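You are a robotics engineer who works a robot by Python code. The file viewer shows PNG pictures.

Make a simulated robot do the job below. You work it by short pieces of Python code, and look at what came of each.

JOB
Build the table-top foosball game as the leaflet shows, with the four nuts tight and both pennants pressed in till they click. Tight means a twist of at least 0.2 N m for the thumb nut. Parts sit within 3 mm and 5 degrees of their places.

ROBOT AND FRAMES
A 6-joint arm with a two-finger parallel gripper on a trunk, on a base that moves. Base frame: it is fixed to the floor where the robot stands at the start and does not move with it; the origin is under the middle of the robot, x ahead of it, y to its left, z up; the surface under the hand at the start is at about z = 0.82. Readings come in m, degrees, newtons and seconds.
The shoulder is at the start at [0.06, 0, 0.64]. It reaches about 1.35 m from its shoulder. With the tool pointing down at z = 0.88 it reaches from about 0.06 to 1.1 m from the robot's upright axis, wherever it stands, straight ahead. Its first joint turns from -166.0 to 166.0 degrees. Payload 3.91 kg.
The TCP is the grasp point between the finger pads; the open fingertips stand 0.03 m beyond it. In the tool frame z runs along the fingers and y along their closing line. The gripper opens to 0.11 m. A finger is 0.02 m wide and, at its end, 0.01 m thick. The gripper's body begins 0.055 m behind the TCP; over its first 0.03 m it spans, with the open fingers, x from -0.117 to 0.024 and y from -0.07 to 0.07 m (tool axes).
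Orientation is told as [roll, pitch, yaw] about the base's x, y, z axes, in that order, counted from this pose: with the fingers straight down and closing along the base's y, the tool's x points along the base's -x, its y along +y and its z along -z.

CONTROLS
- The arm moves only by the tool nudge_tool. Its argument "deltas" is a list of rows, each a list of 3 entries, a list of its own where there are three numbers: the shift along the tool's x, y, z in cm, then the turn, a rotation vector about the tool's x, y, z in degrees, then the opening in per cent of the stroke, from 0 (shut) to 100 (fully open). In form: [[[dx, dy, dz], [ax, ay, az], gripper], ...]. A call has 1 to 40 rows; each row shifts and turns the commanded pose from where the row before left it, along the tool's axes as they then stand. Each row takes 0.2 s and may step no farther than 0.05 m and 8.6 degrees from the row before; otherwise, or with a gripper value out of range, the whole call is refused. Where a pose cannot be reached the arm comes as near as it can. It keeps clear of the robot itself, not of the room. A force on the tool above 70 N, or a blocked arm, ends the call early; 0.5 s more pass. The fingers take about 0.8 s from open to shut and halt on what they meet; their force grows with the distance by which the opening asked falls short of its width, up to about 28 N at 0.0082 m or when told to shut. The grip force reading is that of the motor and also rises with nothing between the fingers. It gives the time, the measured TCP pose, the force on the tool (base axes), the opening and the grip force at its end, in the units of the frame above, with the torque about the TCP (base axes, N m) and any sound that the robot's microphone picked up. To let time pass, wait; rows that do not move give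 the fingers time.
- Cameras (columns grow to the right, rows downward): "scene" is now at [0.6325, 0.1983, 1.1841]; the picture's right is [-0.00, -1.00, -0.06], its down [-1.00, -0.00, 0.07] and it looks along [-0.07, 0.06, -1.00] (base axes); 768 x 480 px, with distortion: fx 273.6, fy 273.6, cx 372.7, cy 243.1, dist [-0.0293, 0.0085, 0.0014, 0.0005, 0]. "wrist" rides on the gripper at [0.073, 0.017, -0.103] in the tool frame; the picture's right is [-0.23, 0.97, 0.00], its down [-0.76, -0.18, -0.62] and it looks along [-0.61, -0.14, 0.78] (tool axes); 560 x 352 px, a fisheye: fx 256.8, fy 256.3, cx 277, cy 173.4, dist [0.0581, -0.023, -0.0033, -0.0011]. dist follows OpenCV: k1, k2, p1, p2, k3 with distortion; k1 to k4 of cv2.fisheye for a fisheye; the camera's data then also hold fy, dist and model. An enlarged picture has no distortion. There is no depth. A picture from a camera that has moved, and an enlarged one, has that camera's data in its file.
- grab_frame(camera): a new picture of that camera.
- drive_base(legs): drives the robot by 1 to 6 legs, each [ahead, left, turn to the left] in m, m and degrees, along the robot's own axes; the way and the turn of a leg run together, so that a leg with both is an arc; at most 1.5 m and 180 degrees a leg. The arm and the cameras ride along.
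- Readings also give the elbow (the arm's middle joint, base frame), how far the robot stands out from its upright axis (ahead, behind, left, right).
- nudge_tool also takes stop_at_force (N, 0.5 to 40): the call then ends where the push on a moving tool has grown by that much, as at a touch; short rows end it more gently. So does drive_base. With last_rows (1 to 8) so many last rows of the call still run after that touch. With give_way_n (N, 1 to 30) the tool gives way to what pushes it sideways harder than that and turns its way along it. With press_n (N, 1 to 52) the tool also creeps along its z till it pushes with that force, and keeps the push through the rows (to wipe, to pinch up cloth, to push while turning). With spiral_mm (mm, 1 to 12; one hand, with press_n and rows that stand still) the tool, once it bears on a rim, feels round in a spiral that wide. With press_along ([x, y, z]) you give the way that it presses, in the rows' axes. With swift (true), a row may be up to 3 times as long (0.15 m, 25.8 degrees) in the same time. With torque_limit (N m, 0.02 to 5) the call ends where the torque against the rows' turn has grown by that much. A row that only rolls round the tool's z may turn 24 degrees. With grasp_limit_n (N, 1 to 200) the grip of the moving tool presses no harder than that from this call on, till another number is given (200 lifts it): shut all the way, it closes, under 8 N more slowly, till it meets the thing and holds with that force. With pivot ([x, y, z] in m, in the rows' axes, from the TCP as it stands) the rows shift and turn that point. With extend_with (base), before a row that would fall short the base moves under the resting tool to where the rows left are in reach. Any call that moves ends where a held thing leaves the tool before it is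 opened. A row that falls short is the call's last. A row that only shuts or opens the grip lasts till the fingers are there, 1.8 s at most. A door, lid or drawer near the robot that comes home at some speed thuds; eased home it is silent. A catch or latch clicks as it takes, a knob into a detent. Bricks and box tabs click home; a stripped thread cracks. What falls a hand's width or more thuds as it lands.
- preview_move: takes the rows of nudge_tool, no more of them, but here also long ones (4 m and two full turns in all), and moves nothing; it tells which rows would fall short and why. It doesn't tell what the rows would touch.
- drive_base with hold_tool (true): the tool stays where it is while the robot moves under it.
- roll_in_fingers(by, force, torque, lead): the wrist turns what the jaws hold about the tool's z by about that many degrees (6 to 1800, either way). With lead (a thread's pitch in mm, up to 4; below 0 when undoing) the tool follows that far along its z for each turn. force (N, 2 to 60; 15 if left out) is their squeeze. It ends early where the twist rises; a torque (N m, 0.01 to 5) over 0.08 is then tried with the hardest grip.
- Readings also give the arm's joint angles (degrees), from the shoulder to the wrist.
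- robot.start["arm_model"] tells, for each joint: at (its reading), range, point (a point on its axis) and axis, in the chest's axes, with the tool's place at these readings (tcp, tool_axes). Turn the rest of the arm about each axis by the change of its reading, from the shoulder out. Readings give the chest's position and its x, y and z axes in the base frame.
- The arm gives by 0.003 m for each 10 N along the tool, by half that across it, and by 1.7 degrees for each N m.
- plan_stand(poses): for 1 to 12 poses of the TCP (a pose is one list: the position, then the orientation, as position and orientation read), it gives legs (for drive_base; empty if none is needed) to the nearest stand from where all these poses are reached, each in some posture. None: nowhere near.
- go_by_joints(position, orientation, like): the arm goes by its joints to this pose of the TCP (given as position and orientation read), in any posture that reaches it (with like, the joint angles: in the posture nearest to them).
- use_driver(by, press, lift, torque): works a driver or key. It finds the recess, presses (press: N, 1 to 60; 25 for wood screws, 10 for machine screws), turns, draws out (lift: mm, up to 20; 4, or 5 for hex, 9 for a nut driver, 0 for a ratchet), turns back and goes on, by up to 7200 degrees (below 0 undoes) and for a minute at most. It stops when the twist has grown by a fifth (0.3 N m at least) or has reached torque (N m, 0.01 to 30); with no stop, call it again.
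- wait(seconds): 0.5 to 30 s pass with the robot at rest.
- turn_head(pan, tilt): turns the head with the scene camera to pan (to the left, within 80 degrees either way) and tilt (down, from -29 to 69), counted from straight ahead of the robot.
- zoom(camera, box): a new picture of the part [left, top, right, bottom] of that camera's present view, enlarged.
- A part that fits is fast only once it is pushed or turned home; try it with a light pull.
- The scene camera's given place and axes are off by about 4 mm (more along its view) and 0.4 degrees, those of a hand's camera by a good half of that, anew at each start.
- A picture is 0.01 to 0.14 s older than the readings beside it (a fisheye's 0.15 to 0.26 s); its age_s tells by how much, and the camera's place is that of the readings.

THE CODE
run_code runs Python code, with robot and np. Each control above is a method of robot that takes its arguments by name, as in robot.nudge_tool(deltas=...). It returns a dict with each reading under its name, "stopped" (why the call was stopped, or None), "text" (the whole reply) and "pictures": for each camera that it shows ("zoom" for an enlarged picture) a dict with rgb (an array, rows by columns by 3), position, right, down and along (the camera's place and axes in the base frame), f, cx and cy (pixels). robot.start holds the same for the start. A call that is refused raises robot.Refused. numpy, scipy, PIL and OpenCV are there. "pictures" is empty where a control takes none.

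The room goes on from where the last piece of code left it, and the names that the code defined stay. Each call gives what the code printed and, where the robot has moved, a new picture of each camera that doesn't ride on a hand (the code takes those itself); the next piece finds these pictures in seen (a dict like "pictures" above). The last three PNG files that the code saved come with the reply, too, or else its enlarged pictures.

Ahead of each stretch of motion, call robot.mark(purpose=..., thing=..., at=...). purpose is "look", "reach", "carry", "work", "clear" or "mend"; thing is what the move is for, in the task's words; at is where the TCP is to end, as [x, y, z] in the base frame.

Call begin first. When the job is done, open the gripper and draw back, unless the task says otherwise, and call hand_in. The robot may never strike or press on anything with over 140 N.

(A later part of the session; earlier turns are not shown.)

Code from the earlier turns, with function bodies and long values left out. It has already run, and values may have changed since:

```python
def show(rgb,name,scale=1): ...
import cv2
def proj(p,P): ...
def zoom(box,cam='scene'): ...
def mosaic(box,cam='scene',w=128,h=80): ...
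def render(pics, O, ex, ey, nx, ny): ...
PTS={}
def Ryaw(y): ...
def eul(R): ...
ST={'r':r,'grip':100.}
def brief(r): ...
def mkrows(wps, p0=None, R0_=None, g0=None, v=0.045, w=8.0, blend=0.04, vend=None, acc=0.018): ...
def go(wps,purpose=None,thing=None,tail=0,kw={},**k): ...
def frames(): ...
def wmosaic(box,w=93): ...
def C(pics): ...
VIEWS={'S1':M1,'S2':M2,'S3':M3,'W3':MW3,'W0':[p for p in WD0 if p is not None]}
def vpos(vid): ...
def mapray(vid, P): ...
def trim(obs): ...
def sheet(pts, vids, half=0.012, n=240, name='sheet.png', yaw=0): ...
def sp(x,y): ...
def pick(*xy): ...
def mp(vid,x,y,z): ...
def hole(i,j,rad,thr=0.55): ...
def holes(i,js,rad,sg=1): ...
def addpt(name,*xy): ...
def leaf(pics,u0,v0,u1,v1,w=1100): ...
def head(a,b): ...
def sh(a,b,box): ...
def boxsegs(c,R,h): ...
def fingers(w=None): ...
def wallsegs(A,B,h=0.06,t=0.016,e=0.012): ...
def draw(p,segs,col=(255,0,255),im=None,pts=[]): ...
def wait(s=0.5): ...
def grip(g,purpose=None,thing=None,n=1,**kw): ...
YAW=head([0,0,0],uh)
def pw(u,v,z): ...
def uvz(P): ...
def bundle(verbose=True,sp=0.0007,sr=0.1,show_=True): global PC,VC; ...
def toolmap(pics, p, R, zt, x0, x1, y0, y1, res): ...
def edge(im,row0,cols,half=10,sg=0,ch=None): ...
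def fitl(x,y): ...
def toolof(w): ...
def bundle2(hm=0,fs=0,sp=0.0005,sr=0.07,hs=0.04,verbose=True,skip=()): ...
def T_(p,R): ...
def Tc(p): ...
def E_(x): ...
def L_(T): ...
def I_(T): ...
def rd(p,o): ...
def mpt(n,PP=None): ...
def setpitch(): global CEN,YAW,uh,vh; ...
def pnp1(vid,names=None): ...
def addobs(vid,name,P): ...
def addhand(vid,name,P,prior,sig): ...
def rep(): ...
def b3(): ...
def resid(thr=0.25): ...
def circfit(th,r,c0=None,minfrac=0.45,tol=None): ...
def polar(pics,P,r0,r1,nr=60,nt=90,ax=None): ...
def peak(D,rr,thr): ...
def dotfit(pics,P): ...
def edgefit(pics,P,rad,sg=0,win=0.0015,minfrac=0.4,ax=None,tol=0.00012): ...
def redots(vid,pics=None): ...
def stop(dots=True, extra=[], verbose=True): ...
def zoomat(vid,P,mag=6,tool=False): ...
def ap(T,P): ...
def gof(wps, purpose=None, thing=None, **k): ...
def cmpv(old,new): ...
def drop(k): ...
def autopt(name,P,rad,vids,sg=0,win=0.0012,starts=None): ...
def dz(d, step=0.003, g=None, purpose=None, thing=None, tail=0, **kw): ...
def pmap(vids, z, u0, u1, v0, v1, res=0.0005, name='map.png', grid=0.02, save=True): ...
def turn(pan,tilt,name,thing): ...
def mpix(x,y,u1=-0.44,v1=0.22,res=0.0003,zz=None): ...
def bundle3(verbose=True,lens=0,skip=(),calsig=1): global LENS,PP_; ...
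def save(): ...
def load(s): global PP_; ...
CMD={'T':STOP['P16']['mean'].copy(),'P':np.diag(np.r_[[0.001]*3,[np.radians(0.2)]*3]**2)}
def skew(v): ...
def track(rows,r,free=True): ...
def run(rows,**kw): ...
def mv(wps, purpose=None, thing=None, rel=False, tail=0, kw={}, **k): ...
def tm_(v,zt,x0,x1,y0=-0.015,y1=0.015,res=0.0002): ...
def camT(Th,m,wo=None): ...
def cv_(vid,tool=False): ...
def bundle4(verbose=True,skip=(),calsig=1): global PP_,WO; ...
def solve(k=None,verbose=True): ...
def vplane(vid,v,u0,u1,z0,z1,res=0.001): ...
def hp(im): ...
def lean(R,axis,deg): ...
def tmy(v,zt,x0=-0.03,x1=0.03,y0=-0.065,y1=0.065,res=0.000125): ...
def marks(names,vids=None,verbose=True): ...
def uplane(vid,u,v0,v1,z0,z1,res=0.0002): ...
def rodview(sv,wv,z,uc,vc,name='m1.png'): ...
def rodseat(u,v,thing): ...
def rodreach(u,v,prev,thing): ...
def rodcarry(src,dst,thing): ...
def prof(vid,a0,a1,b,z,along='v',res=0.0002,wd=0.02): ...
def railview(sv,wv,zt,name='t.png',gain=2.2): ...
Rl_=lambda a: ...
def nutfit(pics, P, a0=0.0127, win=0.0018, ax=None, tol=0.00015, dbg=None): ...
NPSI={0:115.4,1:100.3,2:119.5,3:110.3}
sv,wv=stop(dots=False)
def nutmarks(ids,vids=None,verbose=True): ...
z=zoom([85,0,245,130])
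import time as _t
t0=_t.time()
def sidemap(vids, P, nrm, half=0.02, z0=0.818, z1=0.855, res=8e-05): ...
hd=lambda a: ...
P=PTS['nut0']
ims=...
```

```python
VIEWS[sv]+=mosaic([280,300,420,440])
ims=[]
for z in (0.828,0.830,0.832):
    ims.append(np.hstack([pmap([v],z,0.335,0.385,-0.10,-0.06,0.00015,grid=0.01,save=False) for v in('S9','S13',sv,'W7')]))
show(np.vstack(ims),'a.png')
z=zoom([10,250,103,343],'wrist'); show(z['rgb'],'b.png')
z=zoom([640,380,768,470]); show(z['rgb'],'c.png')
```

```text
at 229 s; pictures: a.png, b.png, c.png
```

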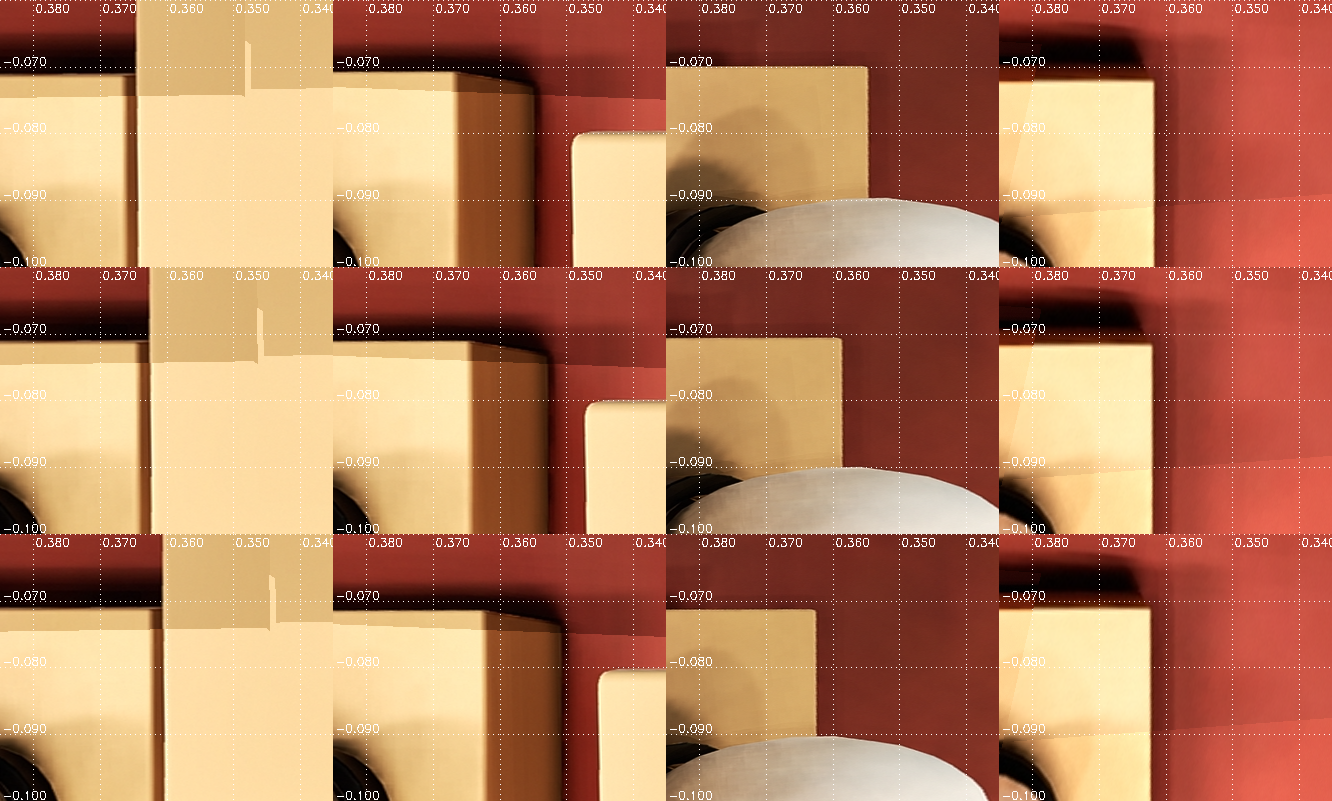

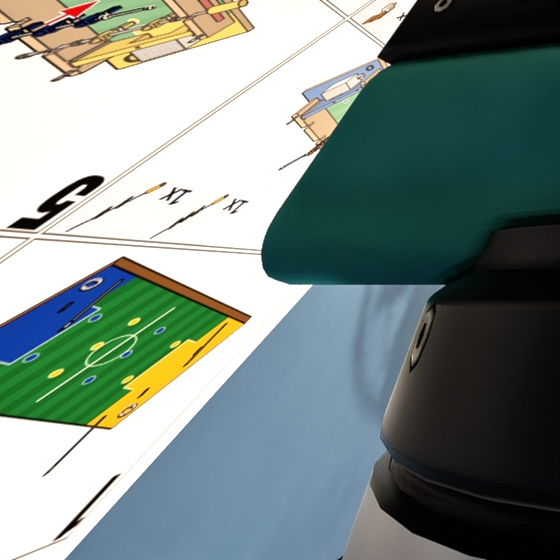

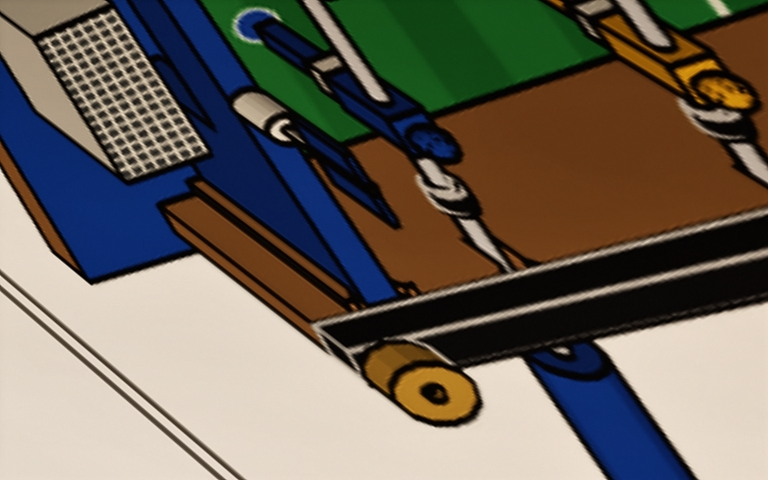

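```python
VIEWS[sv]+=mosaic([270,260,470,420]); VIEWS[wv]+=wmosaic([215,100,340,210])
def padmap(v,y,res=0.00008):
    im=render(cv_(v,True),np.array([-0.016,y,0.0]),np.array([res,0,0]),np.array([0,0,res]),int(0.032/res),int(0.034/res)).astype(float)
    im=(255*(im/255)**0.7).astype(np.uint8)
    for x in(-0.01,0,0.01): im[::6,int(round((x+0.016)/res))]=(255,0,0)
    im[int(0.03/res),::6]=(255,0,0)
    return im
w=ST['r']['grip_width']
show(np.vstack([np.hstack([padmap(sv,-w/2),padmap(sv,w/2),padmap(wv,-w/2)])]),'a.png')
print(np.round(ap(I_(ST['T']),PTS['nut0'])*1e3,2), uvz(CMD['T'][:3,3]),eul(CMD['T'][:3,:3]))
```

```text
[ 0.57 -1.04 43.63] [ 0.5005 -0.0992  0.8909] [-1.46399285e-02  3.60164225e-02  1.15392893e+02]
at 229 s; pictures: a.png
```

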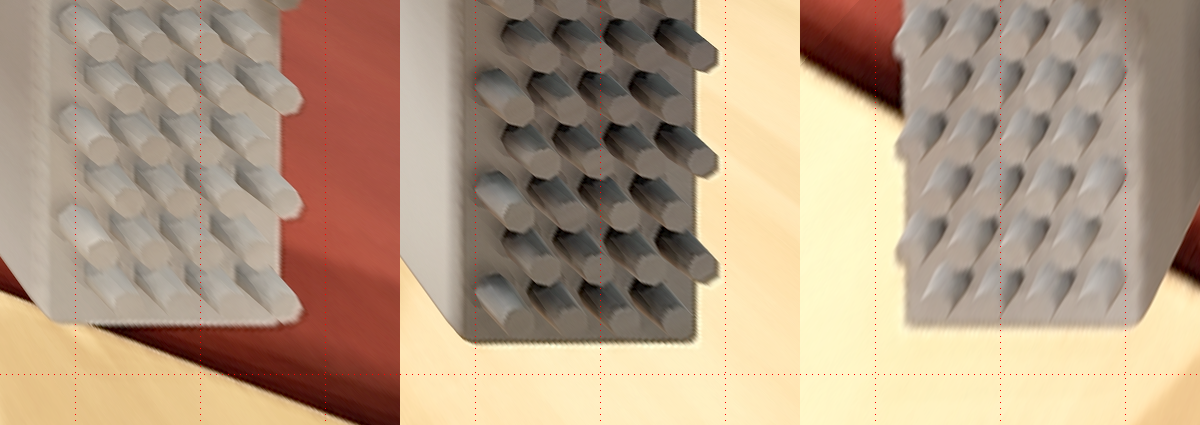

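```python
def intool(P): return np.round(ap(I_(ST['T']),P)*1e3,2)
P=PTS['nut0']; ZN=0.0185
r=mv([([P[0],P[1],P[2]+ZN],NPSI[0],34)],'reach','thumb nut',v=0.015,vend=0.006)
wait(); sv,wv=stop(dots=False); nutmarks([0,1,3]); print(intool(P))
```

```text
t 230.0 p [0.282, 0.7107, 0.8641] o [-0.1, 0.1, 115.0] F [0.4, 0.6, -0.2] T [-0.01, -0.02, -0.01] w 0.0366 gf 0.0 stop: None
   rows 3 err mm [-0.1 -0.6 -0.6] deg [-0.05 -0.13 -0.4 ] uvz [ 0.4996 -0.0985  0.8641] j7 -42.4
t 230.5 p [0.282, 0.7106, 0.8641] o [-0.2, 0.0, 115.2] F [-0.3, -0.3, 0.1] T [0.0, 0.01, -0.03] w 0.0366 gf 0.0 stop: None
   ['mean force: [0.29, -0.25, 0.22]']
S59 0 [-0.61 -0.31  0.  ] [1.30000e-02 2.50478e+01 7.22200e-01] True
S59 1 [-0.46 -0.21  0.  ] [ 0.0129 10.338   0.9   ] True
W59 0 [-0.54 -0.47  0.  ] [1.30000e-02 2.51379e+01 8.55600e-01] True
W59 1 [-0.41 -0.49  0.  ] [ 0.0129 10.3792  0.7222] True
W59 3 [-0.34  1.12  0.  ] [1.28000e-02 2.35586e+01 2.66700e-01] False
P59 located on [('S:nut0', 0.04), ('S:nut1', 0.02), ('W:nut0', 0.03), ('W:nut1', 0.04)]
   true-mean [0.54 0.41 0.15] eul mean [-1.500e-01 -2.000e-02  1.152e+02] true [-1.4000e-01 -2.0000e-02  1.1519e+02] uvz [ 0.4999 -0.0974  0.8643]
[-0.33  0.92 18.05]
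at 230 s; pictures: scene, 1963_zoom.png, 1964_zoom.png, 1965_zoom.png
```

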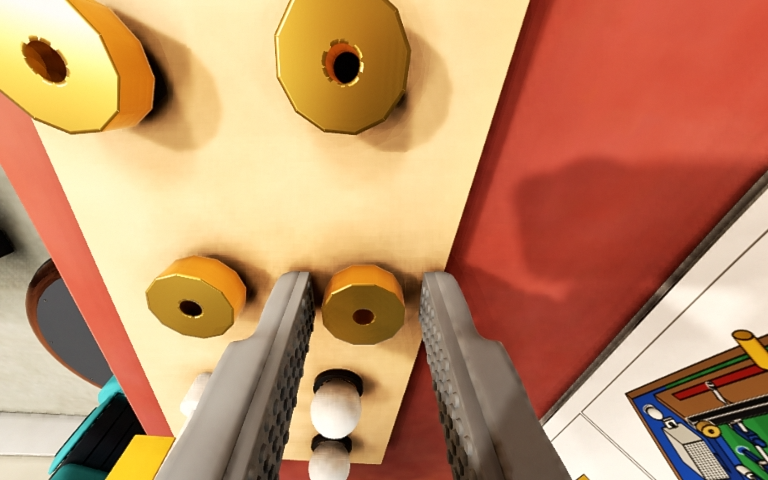

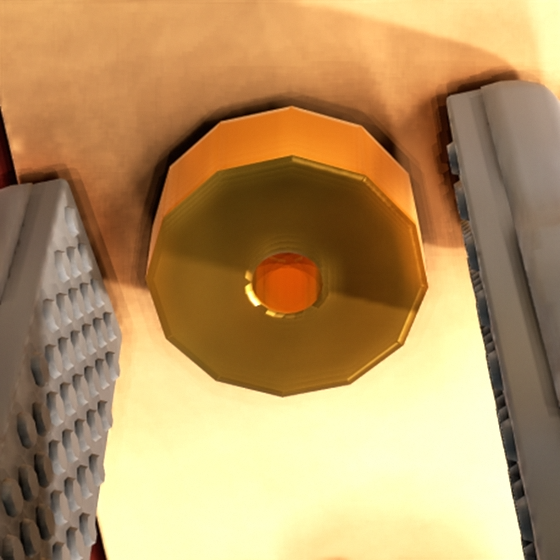

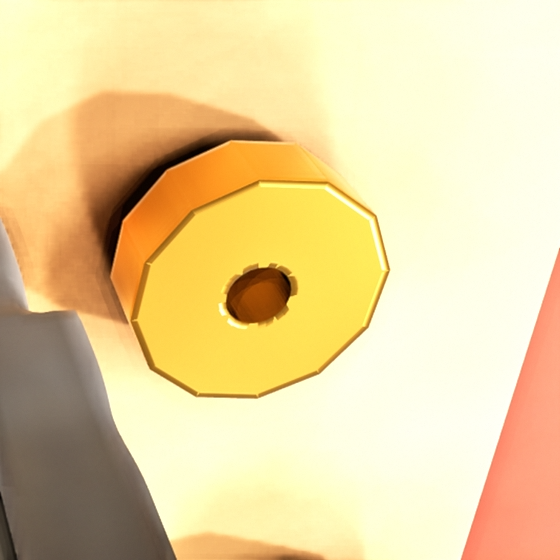

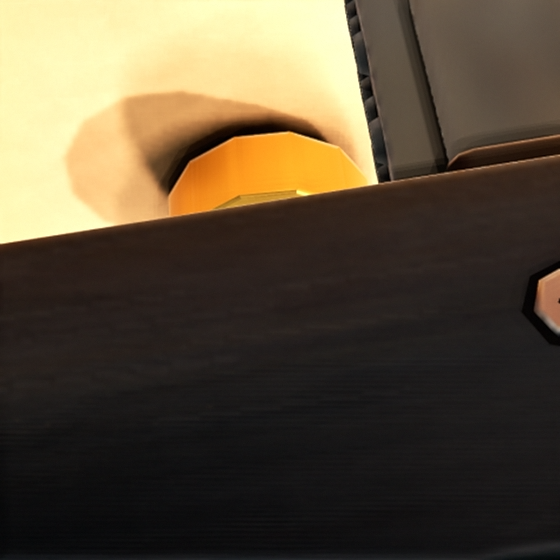

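```python
AX=(np.array([1.,0,0]),np.array([0,1.,0]))
def tri2(qs,Ps):
    A=np.zeros((3,3));b=np.zeros(3);D=[]
    for q,P in zip(qs,Ps):
        d=P-q['position'];d/=np.linalg.norm(d);M=np.eye(3)-np.outer(d,d);A+=M;b+=M@q['position'];D.append((M,q['position']))
    X=np.linalg.solve(A,b);return X,[round(float(np.linalg.norm(M@(X-c))*1e3),2) for M,c in D]
def nutinhand(z0=0.0185,name='n.png'):
    sv,wv=ST['s'],ST['w'];P=np.array([0,0,z0]);qs=[];Ps=[];ims=[]
    for v in(sv,wv):
        zoomat(v,P,mag=5 if v[0]=='S' else 6,tool=True);c=cv_(v,True)[-1:]
        fs=[nutfit(c,P,win=wn,ax=AX) for wn in(0.001,0.002)];f=max([f for f in fs if f],key=lambda f:f[3])
        print('  ',v,np.round(f[0]*1e3,2),round(f[1]*1e3,2),round((f[2]+15)%30-15,1),round(f[3],2));qs.append(c[0]);Ps.append(f[0])
        im=render(c,P-[0.02,0.02,0],[0.00008,0,0],[0,0.00008,0],500,500).copy();im[250,::5]=255;im[::5,250]=255;ims.append(im)
    X,e=tri2(qs,Ps);print('   nut in hand',np.round(X*1e3,2),e);show(np.hstack(ims),name);return X
r=grip(0,'reach','thumb nut')
wait(); sv,wv=stop(dots=False); NH=nutinhand()
```

```text
t 231.0 p [0.2823, 0.7102, 0.8638] o [-0.2, 0.0, 115.2] F [-1.0, 0.7, 0.5] T [0.01, -0.02, 0.0] w 0.024 gf 27.8 stop: None
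   ['mean force: [-0.37, 0.03, 0.2]']
t 231.5 p [0.2823, 0.7102, 0.8638] o [-0.1, 0.0, 115.2] F [-0.2, 0.1, 1.1] T [0.01, 0.04, 0.0] w 0.024 gf 27.7 stop: None
   ['mean force: [-0.45, -0.19, 0.78]']
   S60 [ 0.37 -0.12 18.5 ] 13.19 -9.6 0.62
   W60 [-0.93 -0.32 18.5 ] 13.07 -9.8 0.68
   nut in hand [-0.44 -0.17 17.69] [0.04, 0.04]
at 232 s; pictures: scene, n.png
```

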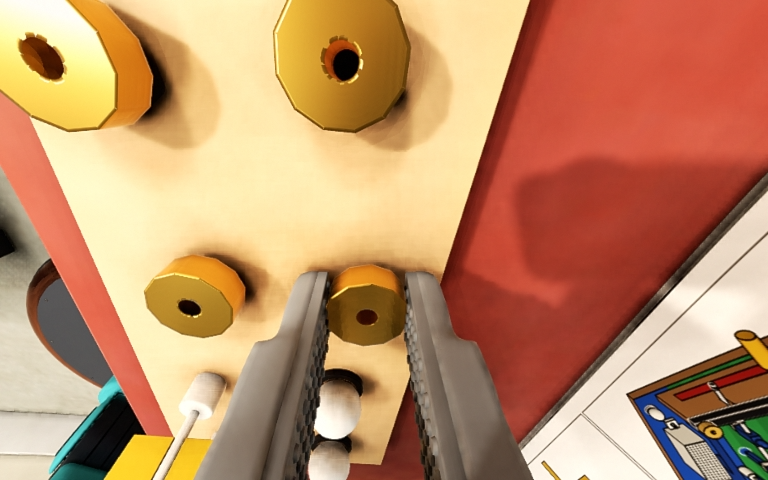

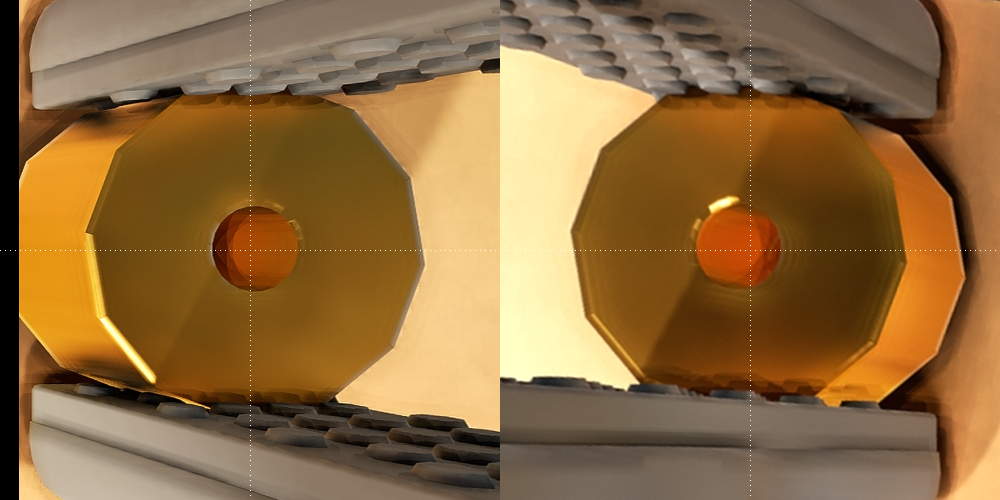

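```python
S=PTS['sBN']
r=mv([([P[0],P[1],0.905],NPSI[0],0),(pw(0.46,-0.10,0.985),NPSI[0],0),(pw(-0.12,-0.108,0.990),NPSI[0],0),([S[0],S[1],0.978],NPSI[0],0)],'carry','thumb nut',blend=0.025)
wait(); sv,wv=stop(); marks(['sBN']); NH=nutinhand(0.0177); print(intool(S))
show(VIEWS[wv][0]['rgb'],'b.png',2)
```

```text
t 236.9 p [0.4798, 0.0627, 0.9778] o [-0.2, 0.0, 115.2] F [0.4, -0.1, -1.1] T [-0.02, 0.03, -0.02] w 0.024 gf 28.1 stop: None
   rows 20 err mm [-0.5  2.1 -0.2] deg [ 0.09 -0.18 -0.2 ] uvz [-0.1779 -0.1079  0.9778] j7 -106.7
t 237.4 p [0.4793, 0.0631, 0.9784] o [-0.2, -0.1, 115.2] F [0.0, -0.1, 0.3] T [0.03, 0.03, 0.0] w 0.024 gf 28.2 stop: None
   ['mean force: [0.14, -0.27, -0.52]']
P61 located on [('W:Y3a', 0.04), ('W:B2a', 0.03)]
   true-mean [-0.36 -0.42 -0.12] eul mean [-9.0000e-02 -9.0000e-02  1.1518e+02] true [-8.0000e-02 -9.0000e-02  1.1521e+02] uvz [-0.1781 -0.1086  0.9785]
P61 located on [('W:Y3a', 0.06), ('W:B2a', 0.07), ('S:sBN', 0.01)]
   true-mean [-0.39 -0.22 -0.31] eul mean [-9.0000e-02 -9.0000e-02  1.1518e+02] true [-9.0000e-02 -9.0000e-02  1.1518e+02] uvz [-0.1779 -0.1085  0.9783]
   S61 [-0.41 -0.13 17.7 ] 13.04 -9.8 0.62
   W61 [-0.46 -0.34 17.7 ] 12.98 -8.5 0.56
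   nut in hand [-0.44 -0.23 17.66] [0.1, 0.1]
[ 2.25 -0.17 57.95]
at 237 s; pictures: scene, n.png, b.png
```

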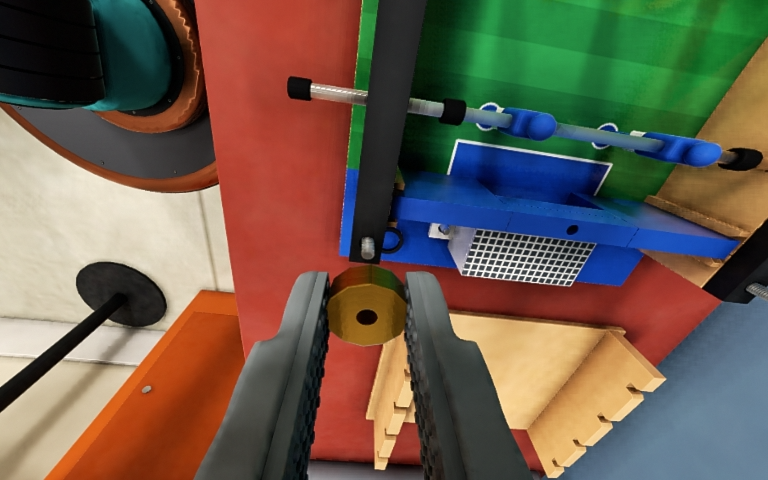

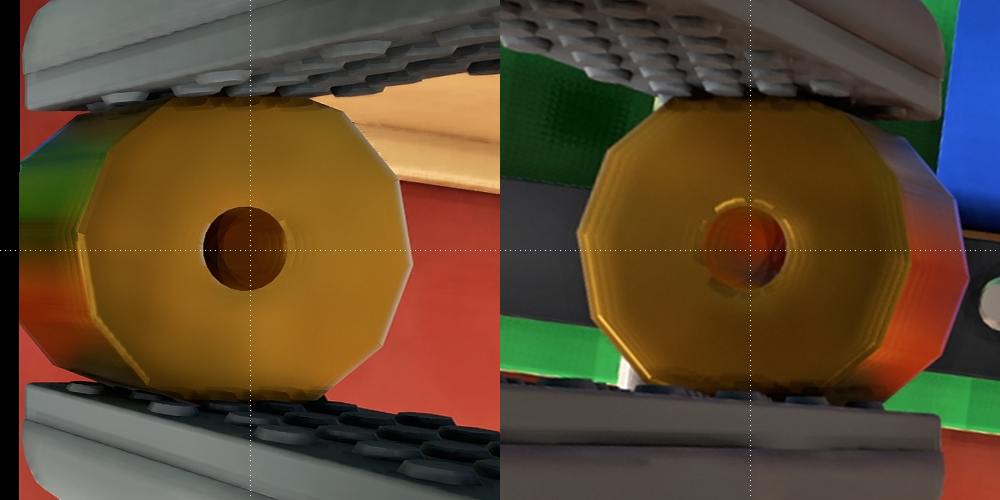

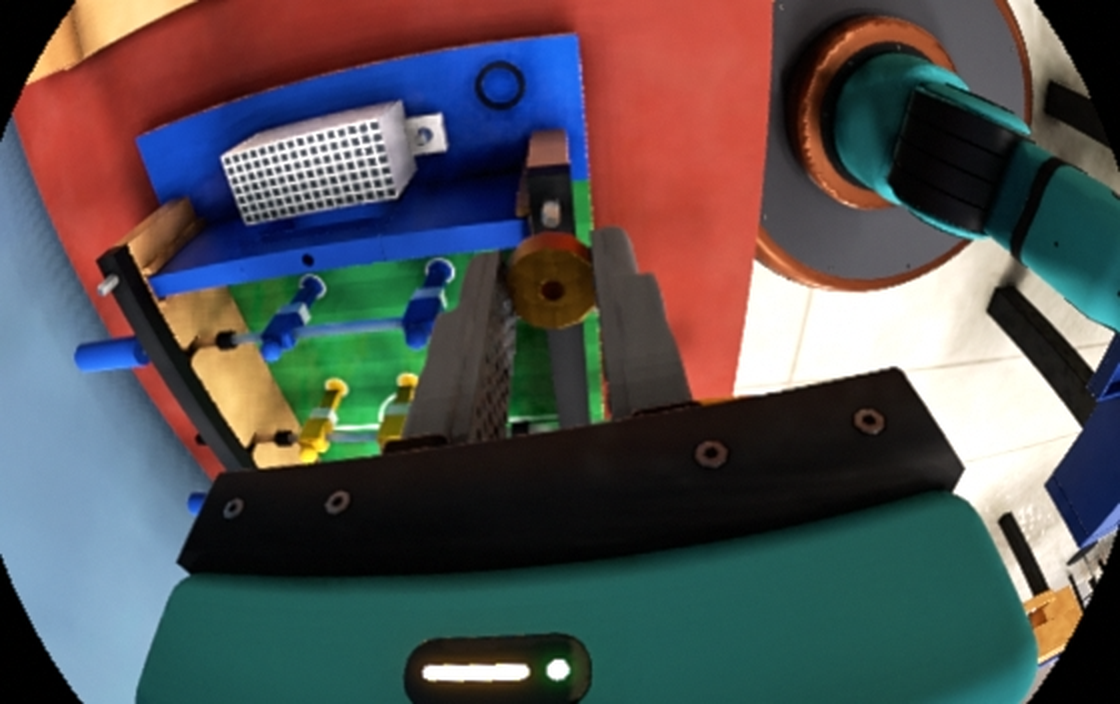

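```python
def studintool(S):
    qs=[];Ps=[];P=ap(I_(ST['T']),S)
    for v in(ST['s'],ST['w']):
        zoomat(v,P,tool=True);c=cv_(v,True)[-1:];f=edgefit(c,P,0.002,0,0.0009,0.35,ax=AX)
        if f: qs.append(c[0]);Ps.append(f[0]);print('  ',v,np.round(f[0]*1e3,2),np.round(f[1:3],4))
    if len(qs)==2: X,e=tri2(qs,Ps);print('   stud in tool',np.round(X*1e3,2),e)
studintool(S)
print(uvz(CMD['T'][:3,3]))
Rn=Ryaw(NPSI[0]); off=Rn@np.array([NH[0],NH[1],0]); TG=np.array([S[0]-off[0],S[1]-off[1],0])
zc=S[2]+NH[2]+0.0142; print('contact z',zc)
r=mv([(TG+[0,0,0.965],NPSI[0],0),(TG+[0,0,zc+0.003],NPSI[0],0)],'carry','thumb nut',v=0.012,vend=0.005,blend=0.005)
wait(); sv,wv=stop(); print(intool(S),np.round(NH*1e3,2))
z=zoom([300,210,428,300]); show(z['rgb'],'a.png')
```

```text
S61 [ 2.27 -0.19 57.95] [0.002  0.7667]
   W61 [ 2.25 -0.22 57.95] [0.002  0.6889]
   stud in tool [ 2.26 -0.2  57.93] [0.02, 0.02]
[-0.1794 -0.108   0.9779]
contact z 0.9521717956063295
t 238.4 p [0.4823, 0.0596, 0.9559] o [-0.2, -0.1, 115.2] F [-0.1, 0.0, 0.1] T [0.0, -0.01, 0.0] w 0.024 gf 28.1 stop: None
   rows 3 err mm [ 2.  -0.6  0.7] deg [ 0.18 -0.14 -0.2 ] uvz [-0.1816 -0.1065  0.9559] j7 -107.0
t 238.9 p [0.4826, 0.0599, 0.9558] o [-0.2, -0.1, 115.2] F [0.7, -0.1, -1.0] T [-0.02, 0.01, 0.0] w 0.024 gf 27.9 stop: None
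   ['mean force: [0.18, -0.04, -0.2]']
P62 located on [('W:Y3a', 0.01)]
   true-mean [-0.45  0.49  0.36] eul mean [-9.0000e-02 -6.0000e-02  1.1516e+02] true [-9.000e-02 -6.000e-02  1.152e+02] uvz [-0.18   -0.1073  0.9558]
[-0.08  0.72 35.51] [-0.44 -0.23 17.66]
at 239 s; pictures: scene, a.png
```

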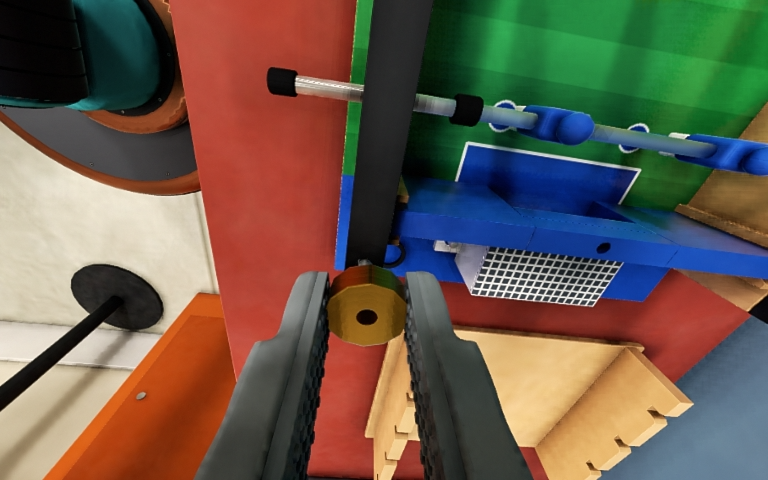

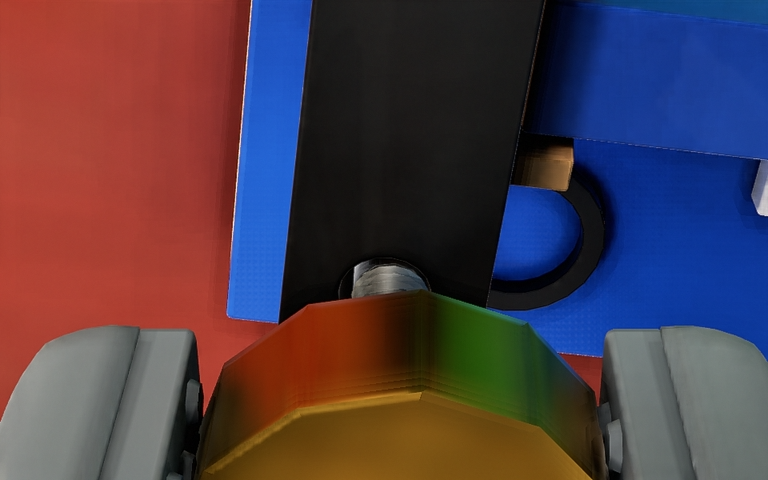

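```python
def marks2(names,vids=None,verbose=True,win=0.0012):
    RAD={'s':0.002,'p':0.00175,'y':0.003,'b':0.003}
    for v in(vids or (ST['s'],ST['w'])):
        for n in names:
            P=PTS[n]
            if zoomat(v,P) is None: continue
            f=edgefit(cv_(v)[-1:],P,RAD[n[0]],0,win,0.45)
            if f is not None and np.linalg.norm(f[0]-P)<0.002 and f[2]>0.5 and abs(f[1]-RAD[n[0]])<0.0004: addobs(v,n,f[0])
    solve(None,verbose)
marks2(['bH','sBF']); print(intool(S))
r=mv([(TG+[0,0,zc-0.010],NPSI[0],0)],'carry','thumb nut',v=0.002,acc=0.002,kw=dict(stop_at_force=4))
wait(); sv,wv=stop(verbose=False); marks2(['bH','sBF']); print(intool(S)); NH2=nutinhand(0.0177)
```

```text
P62 located on [('W:Y3a', 0.24), ('S:bH', 0.1), ('W:bH', 0.03), ('W:sBF', 0.15)]
   true-mean [0.09 0.92 0.49] eul mean [-9.0000e-02 -6.0000e-02  1.1516e+02] true [ 0.0000e+00 -5.0000e-02  1.1522e+02] uvz [-0.1798 -0.1067  0.956 ]
[ 0.07  1.33 35.64]
t 241.3 p [0.48, 0.0596, 0.9442] o [-0.2, -0.1, 115.2] F [-0.5, 1.6, -0.2] T [0.04, 0.0, 0.02] w 0.024 gf 27.3 stop: stopped in row 8: the force on the tool changed by as much as was asked; the commanded pose now lies on the row's line, as far along as the tool got
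   ["stopped in row 8: the force on the tool changed by as much as was asked; the commanded pose now lies on the row's line, as far along as the tool got"]
   rows 8 err mm [-0.3 -0.6  2. ] deg [ 0.18 -0.14 -0.2 ] uvz [-0.1809 -0.1087  0.9442] j7 -107.1
t 241.8 p [0.48, 0.0596, 0.9442] o [-0.2, -0.1, 115.2] F [-0.1, 2.0, 0.7] T [0.0, 0.02, -0.01] w 0.024 gf 28.0 stop: None
   ['mean force: [-0.16, 1.24, 0.08]']
P63 located on [('W:Y3a', 0.28), ('S:bH', 0.08), ('W:bH', 0.02), ('W:sBF', 0.17)]
   true-mean [0.88 0.57 0.08] eul mean [-9.000e-02 -1.000e-01  1.152e+02] true [-1.0000e-02 -1.1000e-01  1.1525e+02] uvz [-0.1804 -0.1077  0.944 ]
[-0.39  0.24 23.72]
   S63 [-0.51 -0.13 17.7 ] 13.05 -9.9 0.62
   W63 [-0.43 -0.53 17.7 ] 12.87 -9.2 0.48
   nut in hand [-0.45 -0.33 17.72] [0.2, 0.2]
at 242 s; pictures: scene, n.png
```

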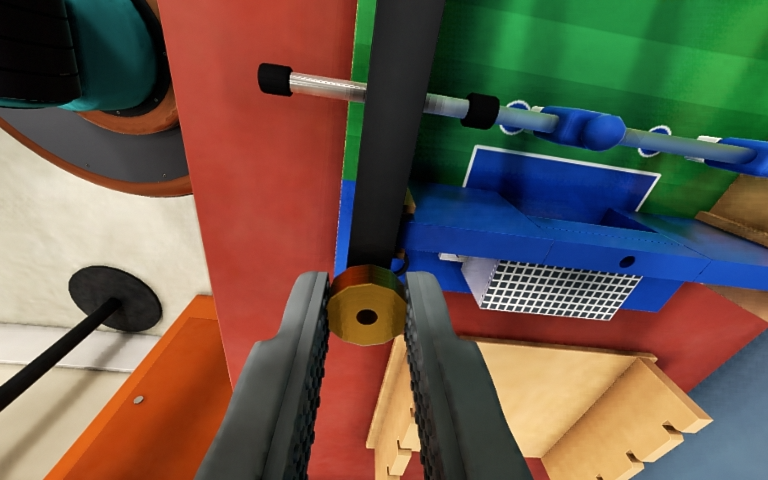

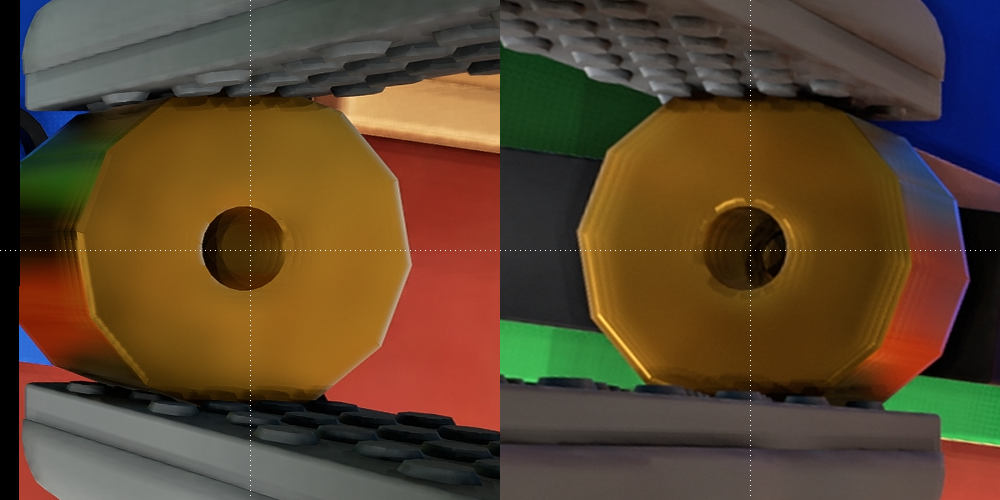

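```python
def roll(by,thing='thumb nut',**kw):
    p=np.array(ST['r']['position']); robot.mark(purpose='work',thing=thing,at=(p-[0,0,min(by/360*0.001,0.004)]).round(4).tolist())
    r=robot.roll_in_fingers(by=by,**kw); ST['r']=r; ST['grip']=r['grip_width']/0.0011; brief(r); print({k:v for k,v in r.items() if k not in('text','pictures')}); return r
r=roll(360,force=15,torque=0.3,lead=1.0)
sv,wv=stop(verbose=False); marks2(['bH','sBF']); print(intool(S)); NH2=nutinhand(0.0177); print('nut top z',ap(ST['T'],NH2), uvz(ap(ST['T'],NH2)))
```

```text
t 259.2 p [0.4793, 0.0603, 0.9412] o [0.0, -0.1, -64.5] F [0.6, -0.1, -0.4] T [0.0, -0.01, 0.04] w 0.0385 gf 0.1 stop: None
   ['mean force: [0.36, -0.28, 0.02]', 'fingers rolled: 360.0', 'strokes: 3']
{'stopped': None, 'time': 259.2, 'position': [0.4793, 0.0603, 0.9412], 'orientation': [0.0, -0.1, -64.5], 'force': [0.6, -0.1, -0.4], 'mean force': [0.36, -0.28, 0.02], 'torque': [0.0, -0.01, 0.04], 'grip_width': 0.0385, 'grip_force': 0.1, 'joint angles': [-8.3, -16.4, 0.0, 118.8, -0.2, 77.4, 73.0], 'elbow': [-0.0603, -0.0171, 1.2223], 'robot x, y, heading': [0.0021, 0.0012, -0.0], 'stands out': [0.557, 0.305, 0.305, 0.305], 'chest position': [0.0611, 0.0005, 0.6404], 'chest axes': [[1.0, 0.0, -0.0016], [0.0, 1.0, -0.0001], [0.0016, 0.0001, 1.0]], 'head pan, tilt': [0.0, 30.1], 'fingers rolled': 360.0, 'strokes': 3}
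P64 located on [('S:Y3a', 0.2), ('S:bH', 0.07), ('W:bH', 0.07), ('W:sBF', 0.11)]
   true-mean [0.74 0.4  0.93] eul mean [ 2.000e-02 -1.800e-01 -6.457e+01] true [-4.000e-02 -2.300e-01 -6.453e+01] uvz [-0.1794 -0.1079  0.9431]
[-0.47 -0.18 22.83]
   S64 [-0.15  0.02 17.7 ] 13.05 -8.3 0.69
   W64 [-0.51 -0.03 17.7 ] 13.03 -8.4 0.82
   nut in hand [-0.37  0.02 17.47] [0.01, 0.01]
nut top z [0.48047578 0.06084944 0.92567821] [-0.1798 -0.1078  0.9257]
at 259 s; pictures: scene, n.png
```

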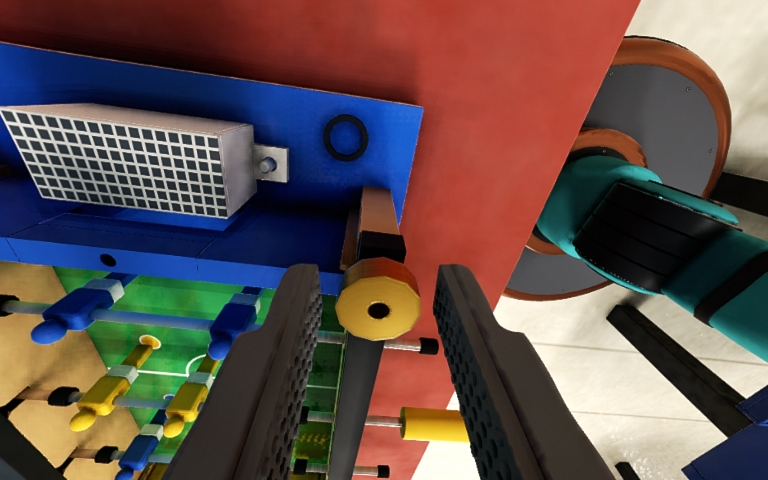

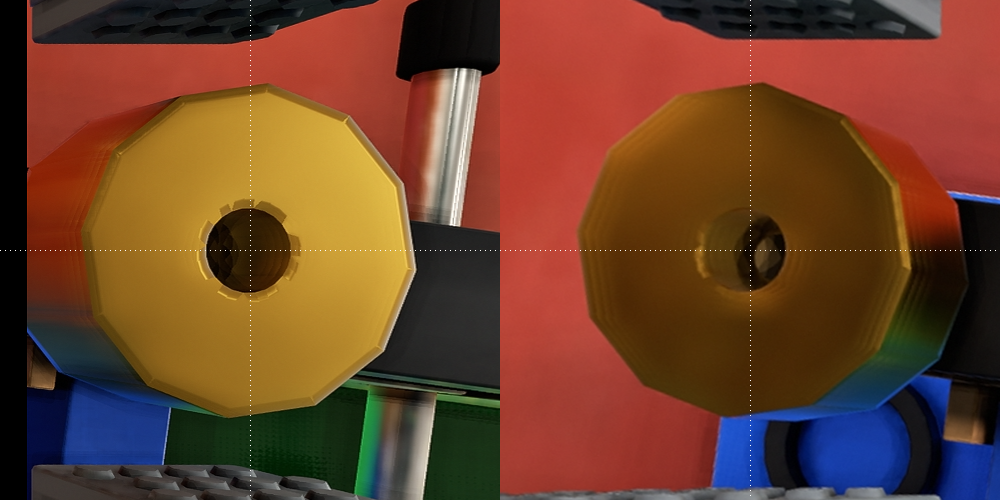

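```python
r=roll(1500,force=15,torque=0.3,lead=1.0)
sv,wv=stop(verbose=False); marks2(['bH','sBF']); print(intool(S)); NH2=nutinhand(0.0177); print('nut top z',ap(ST['T'],NH2), uvz(ap(ST['T'],NH2)))
```

```text
t 334.4 p [0.4803, 0.0608, 0.9385] o [0.1, -0.4, -135.3] F [0.2, 0.2, 0.1] T [-0.04, 0.02, -0.01] w 0.0391 gf 0.1 stop: the twist at the wrist rose to the torque asked for
   ['mean force: [0.4, -0.34, -0.05]', 'fingers rolled: 1145.0', 'strokes: 8', 'stopped: the twist at the wrist rose to the torque asked for']
{'stopped': 'the twist at the wrist rose to the torque asked for', 'time': 334.4, 'position': [0.4803, 0.0608, 0.9385], 'orientation': [0.1, -0.4, -135.3], 'force': [0.2, 0.2, 0.1], 'mean force': [0.4, -0.34, -0.05], 'torque': [-0.04, 0.02, -0.01], 'grip_width': 0.0391, 'grip_force': 0.1, 'joint angles': [-8.3, -16.1, 0.0, 119.1, -0.2, 77.3, 143.7], 'elbow': [-0.0578, -0.0178, 1.2199], 'robot x, y, heading': [0.0021, 0.0012, -0.0], 'stands out': [0.571, 0.305, 0.305, 0.305], 'chest position': [0.0611, 0.0005, 0.6404], 'chest axes': [[1.0, 0.0, -0.0016], [0.0, 1.0, -0.0001], [0.0016, 0.0001, 1.0]], 'head pan, tilt': [0.0, 30.1], 'fingers rolled': 1145.0, 'strokes': 8}
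P65 located on [('S:B2a', 0.24), ('W:B3c', 0.04), ('W:Y3c', 0.05), ('S:bH', 0.12)]
   true-mean [0.62 0.14 0.36] eul mean [ 4.0000e-02 -3.8000e-01 -1.3529e+02] true [ 3.0000e-02 -4.5000e-01 -1.3523e+02] uvz [-0.18   -0.1074  0.9387]
[-0.42 -0.32 18.4 ]
   S65 [ 1.3  -0.32 17.7 ] 13.33 9.1 0.88
   W65 [-0.89 -0.48 17.7 ] 13.15 8.9 0.93
   nut in hand [-0.04 -0.3  16.32] [0.02, 0.02]
nut top z [0.48064539 0.06091673 0.92239871] [-0.1798 -0.1076  0.9224]
at 334 s; pictures: scene, n.png
```

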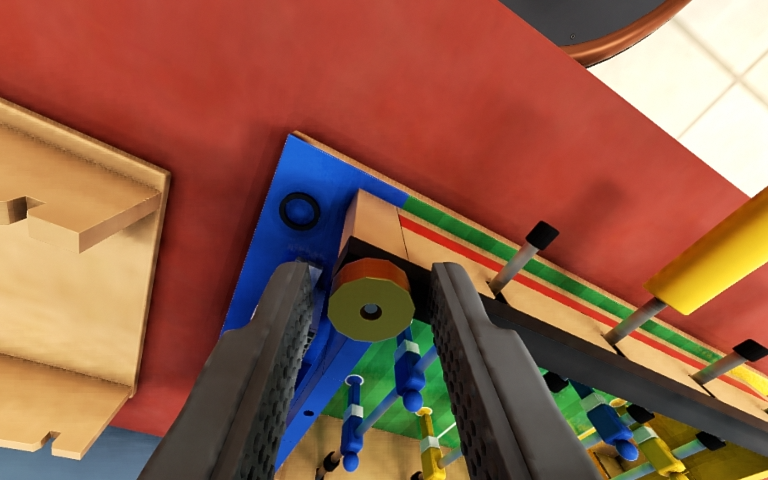

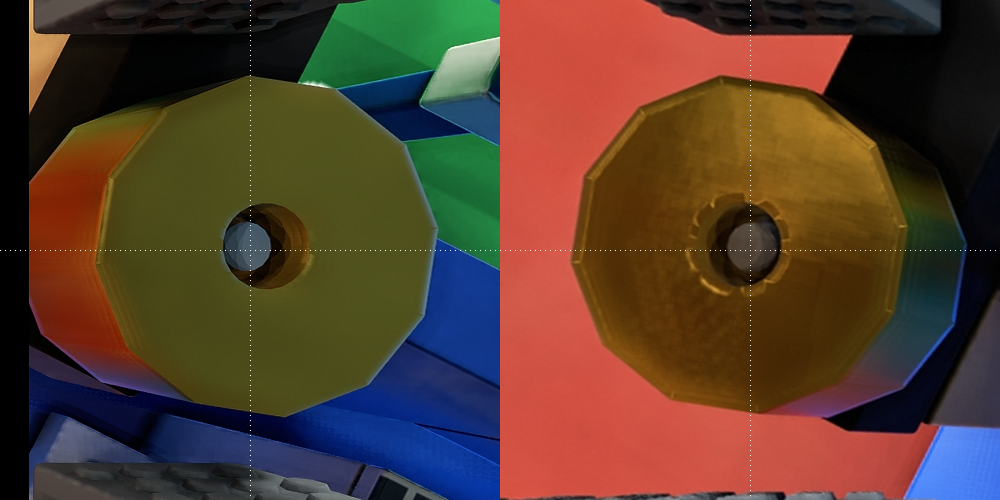

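```python
a=pmap(['S55'],0.821,0.20,0.45,-0.05,0.30,0.0007,save=False); b=pmap(['S49'],0.821,0.20,0.45,-0.05,0.30,0.0007,save=False); c=pmap(['S52'],0.821,0.20,0.45,-0.05,0.30,0.0007,save=False)
show(np.hstack([a,b,c]),'a.png')
def drawline(v,Ps,scale=1.0):
    q=cv_(v)[0];im=cv2.resize(q['rgb'],None,fx=scale,fy=scale)
    for P in Ps:
        if (P-q['position'])@q['along']>0: cv2.circle(im,tuple(np.round(proj(q,P)[0]*scale).astype(int).tolist()),2,(255,0,255),-1)
    return im
E=[pw(0.29,0.015+0.15*t,0.82+0.264*t) for t in np.linspace(0,1,9)]
show(np.vstack([np.hstack([drawline('S1',E),drawline('S9',E)]),np.hstack([drawline('S49',E),drawline('S5',E)])]),'b.png')
```

```text
Traceback (most recent call last):
  File "code126", line 9, in <module>
    show(np.vstack([np.hstack([drawline('S1',E),drawline('S9',E)]),np.hstack([drawline('S49',E),drawline('S5',E)])]),'b.png')
                                                                              ~~~~~~~~^^^^^^^^^
  File "code126", line 6, in drawline
    if (P-q['position'])@q['along']>0: cv2.circle(im,tuple(np.round(proj(q,P)[0]*scale).astype(int).tolist()),2,(255,0,255),-1)
                                       ~~~~~~~~~~^^^^^^^^^^^^^^^^^^^^^^^^^^^^^^^^^^^^^^^^^^^^^^^^^^^^^^^^^^^^^^^^^^^^^^^^^^^^^^
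cv2.error: OpenCV(4.12.0) :-1: error: (-5:Bad argument) in function 'circle'
> Overload resolution failed:
>  - Can't parse 'center'. Sequence item with index 0 has a wrong type
>  - Can't parse 'center'. Sequence item with index 0 has a wrong type
at 334 s; pictures: a.png
```

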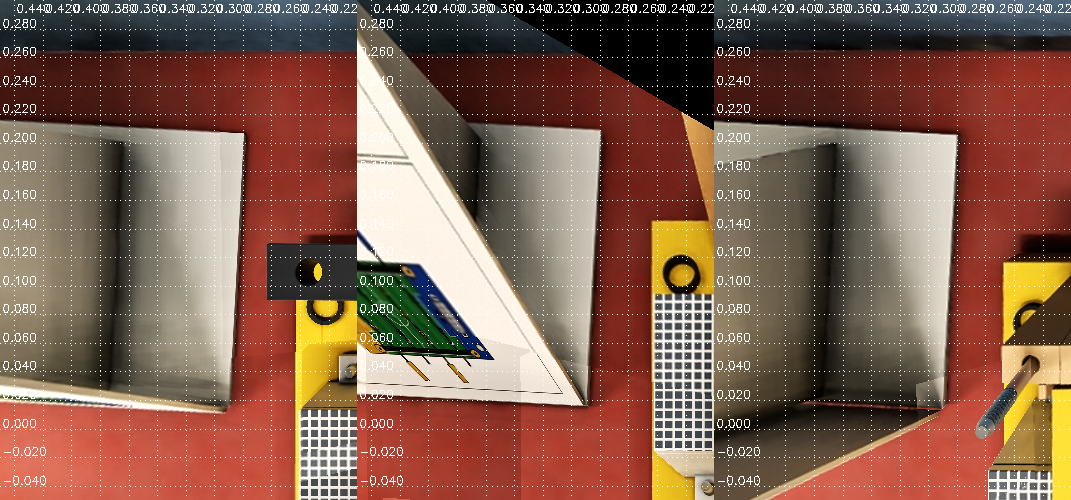

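```python
def resetcmd():
    CMD['T']=ST['T'].copy(); CMD['P']=np.diag(np.r_[[0.001]*3,[np.radians(0.15)]*3]**2)
resetcmd()
NPSI={1:10.3,2:29.5,3:20.3}; P=PTS['nut1']; p0=ST['T'][:3,3]
r=mv([([p0[0],p0[1],0.980],-133,35),(pw(0.14,-0.125,0.990),-62,34),(pw(0.46,-0.15,0.965),NPSI[1]-4,34),([P[0],P[1],0.925],NPSI[1],34),([P[0],P[1],0.890],NPSI[1],34)],'reach','thumb nut',blend=0.02,w=8.4)
wait(); sv,wv=stop(dots=False); nutmarks([1,2,3]); print(intool(P)); show(VIEWS[wv][0]['rgb'],'b.png',2)
```

```text
t 340.1 p [0.2335, 0.6931, 0.8909] o [0.1, -0.1, 9.9] F [0.0, -0.9, -0.2] T [-0.02, 0.02, 0.02] w 0.0384 gf 0.0 stop: None
   rows 22 err mm [1.3 1.5 0.9] deg [ 0.12 -0.08 -0.4 ] uvz [ 0.4976 -0.1501  0.8909] j7 66.2
t 340.6 p [0.2335, 0.6931, 0.8909] o [0.1, -0.1, 9.9] F [0.3, -0.5, -0.2] T [0.02, -0.02, -0.01] w 0.0384 gf 0.1 stop: None
   ['mean force: [0.35, -0.23, 0.06]']
S66 1 [-1.22  0.04  0.  ] [ 0.0127 10.512   0.7667] True
S66 2 [-0.61  0.68  0.  ] [0.0126 1.7047 0.4667] False
S66 3 [-0.78  0.34  0.  ] [1.29000e-02 2.02763e+01 6.77800e-01] True
W66 1 [-0.23  0.14  0.  ] [ 0.0128 11.3796  0.6667] True
W66 2 [-0.16  0.12  0.  ] [1.30000e-02 2.98177e+01 7.11100e-01] True
W66 3 [-0.27  0.24  0.  ] [1.28000e-02 2.00577e+01 6.66700e-01] True
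P66 located on [('S:nut1', 0.21), ('S:nut3', 0.05), ('W:nut1', 0.12), ('W:nut2', 0.26), ('W:nut3', 0.08)]
   true-mean [ 0.55 -0.09 -0.61] eul mean [ 0.18 -0.19  9.96] true [ 0.24 -0.21 10.  ] uvz [ 0.4977 -0.1495  0.8905]
[ 2.31 -1.59 44.29]
at 341 s; pictures: scene, b.png
```

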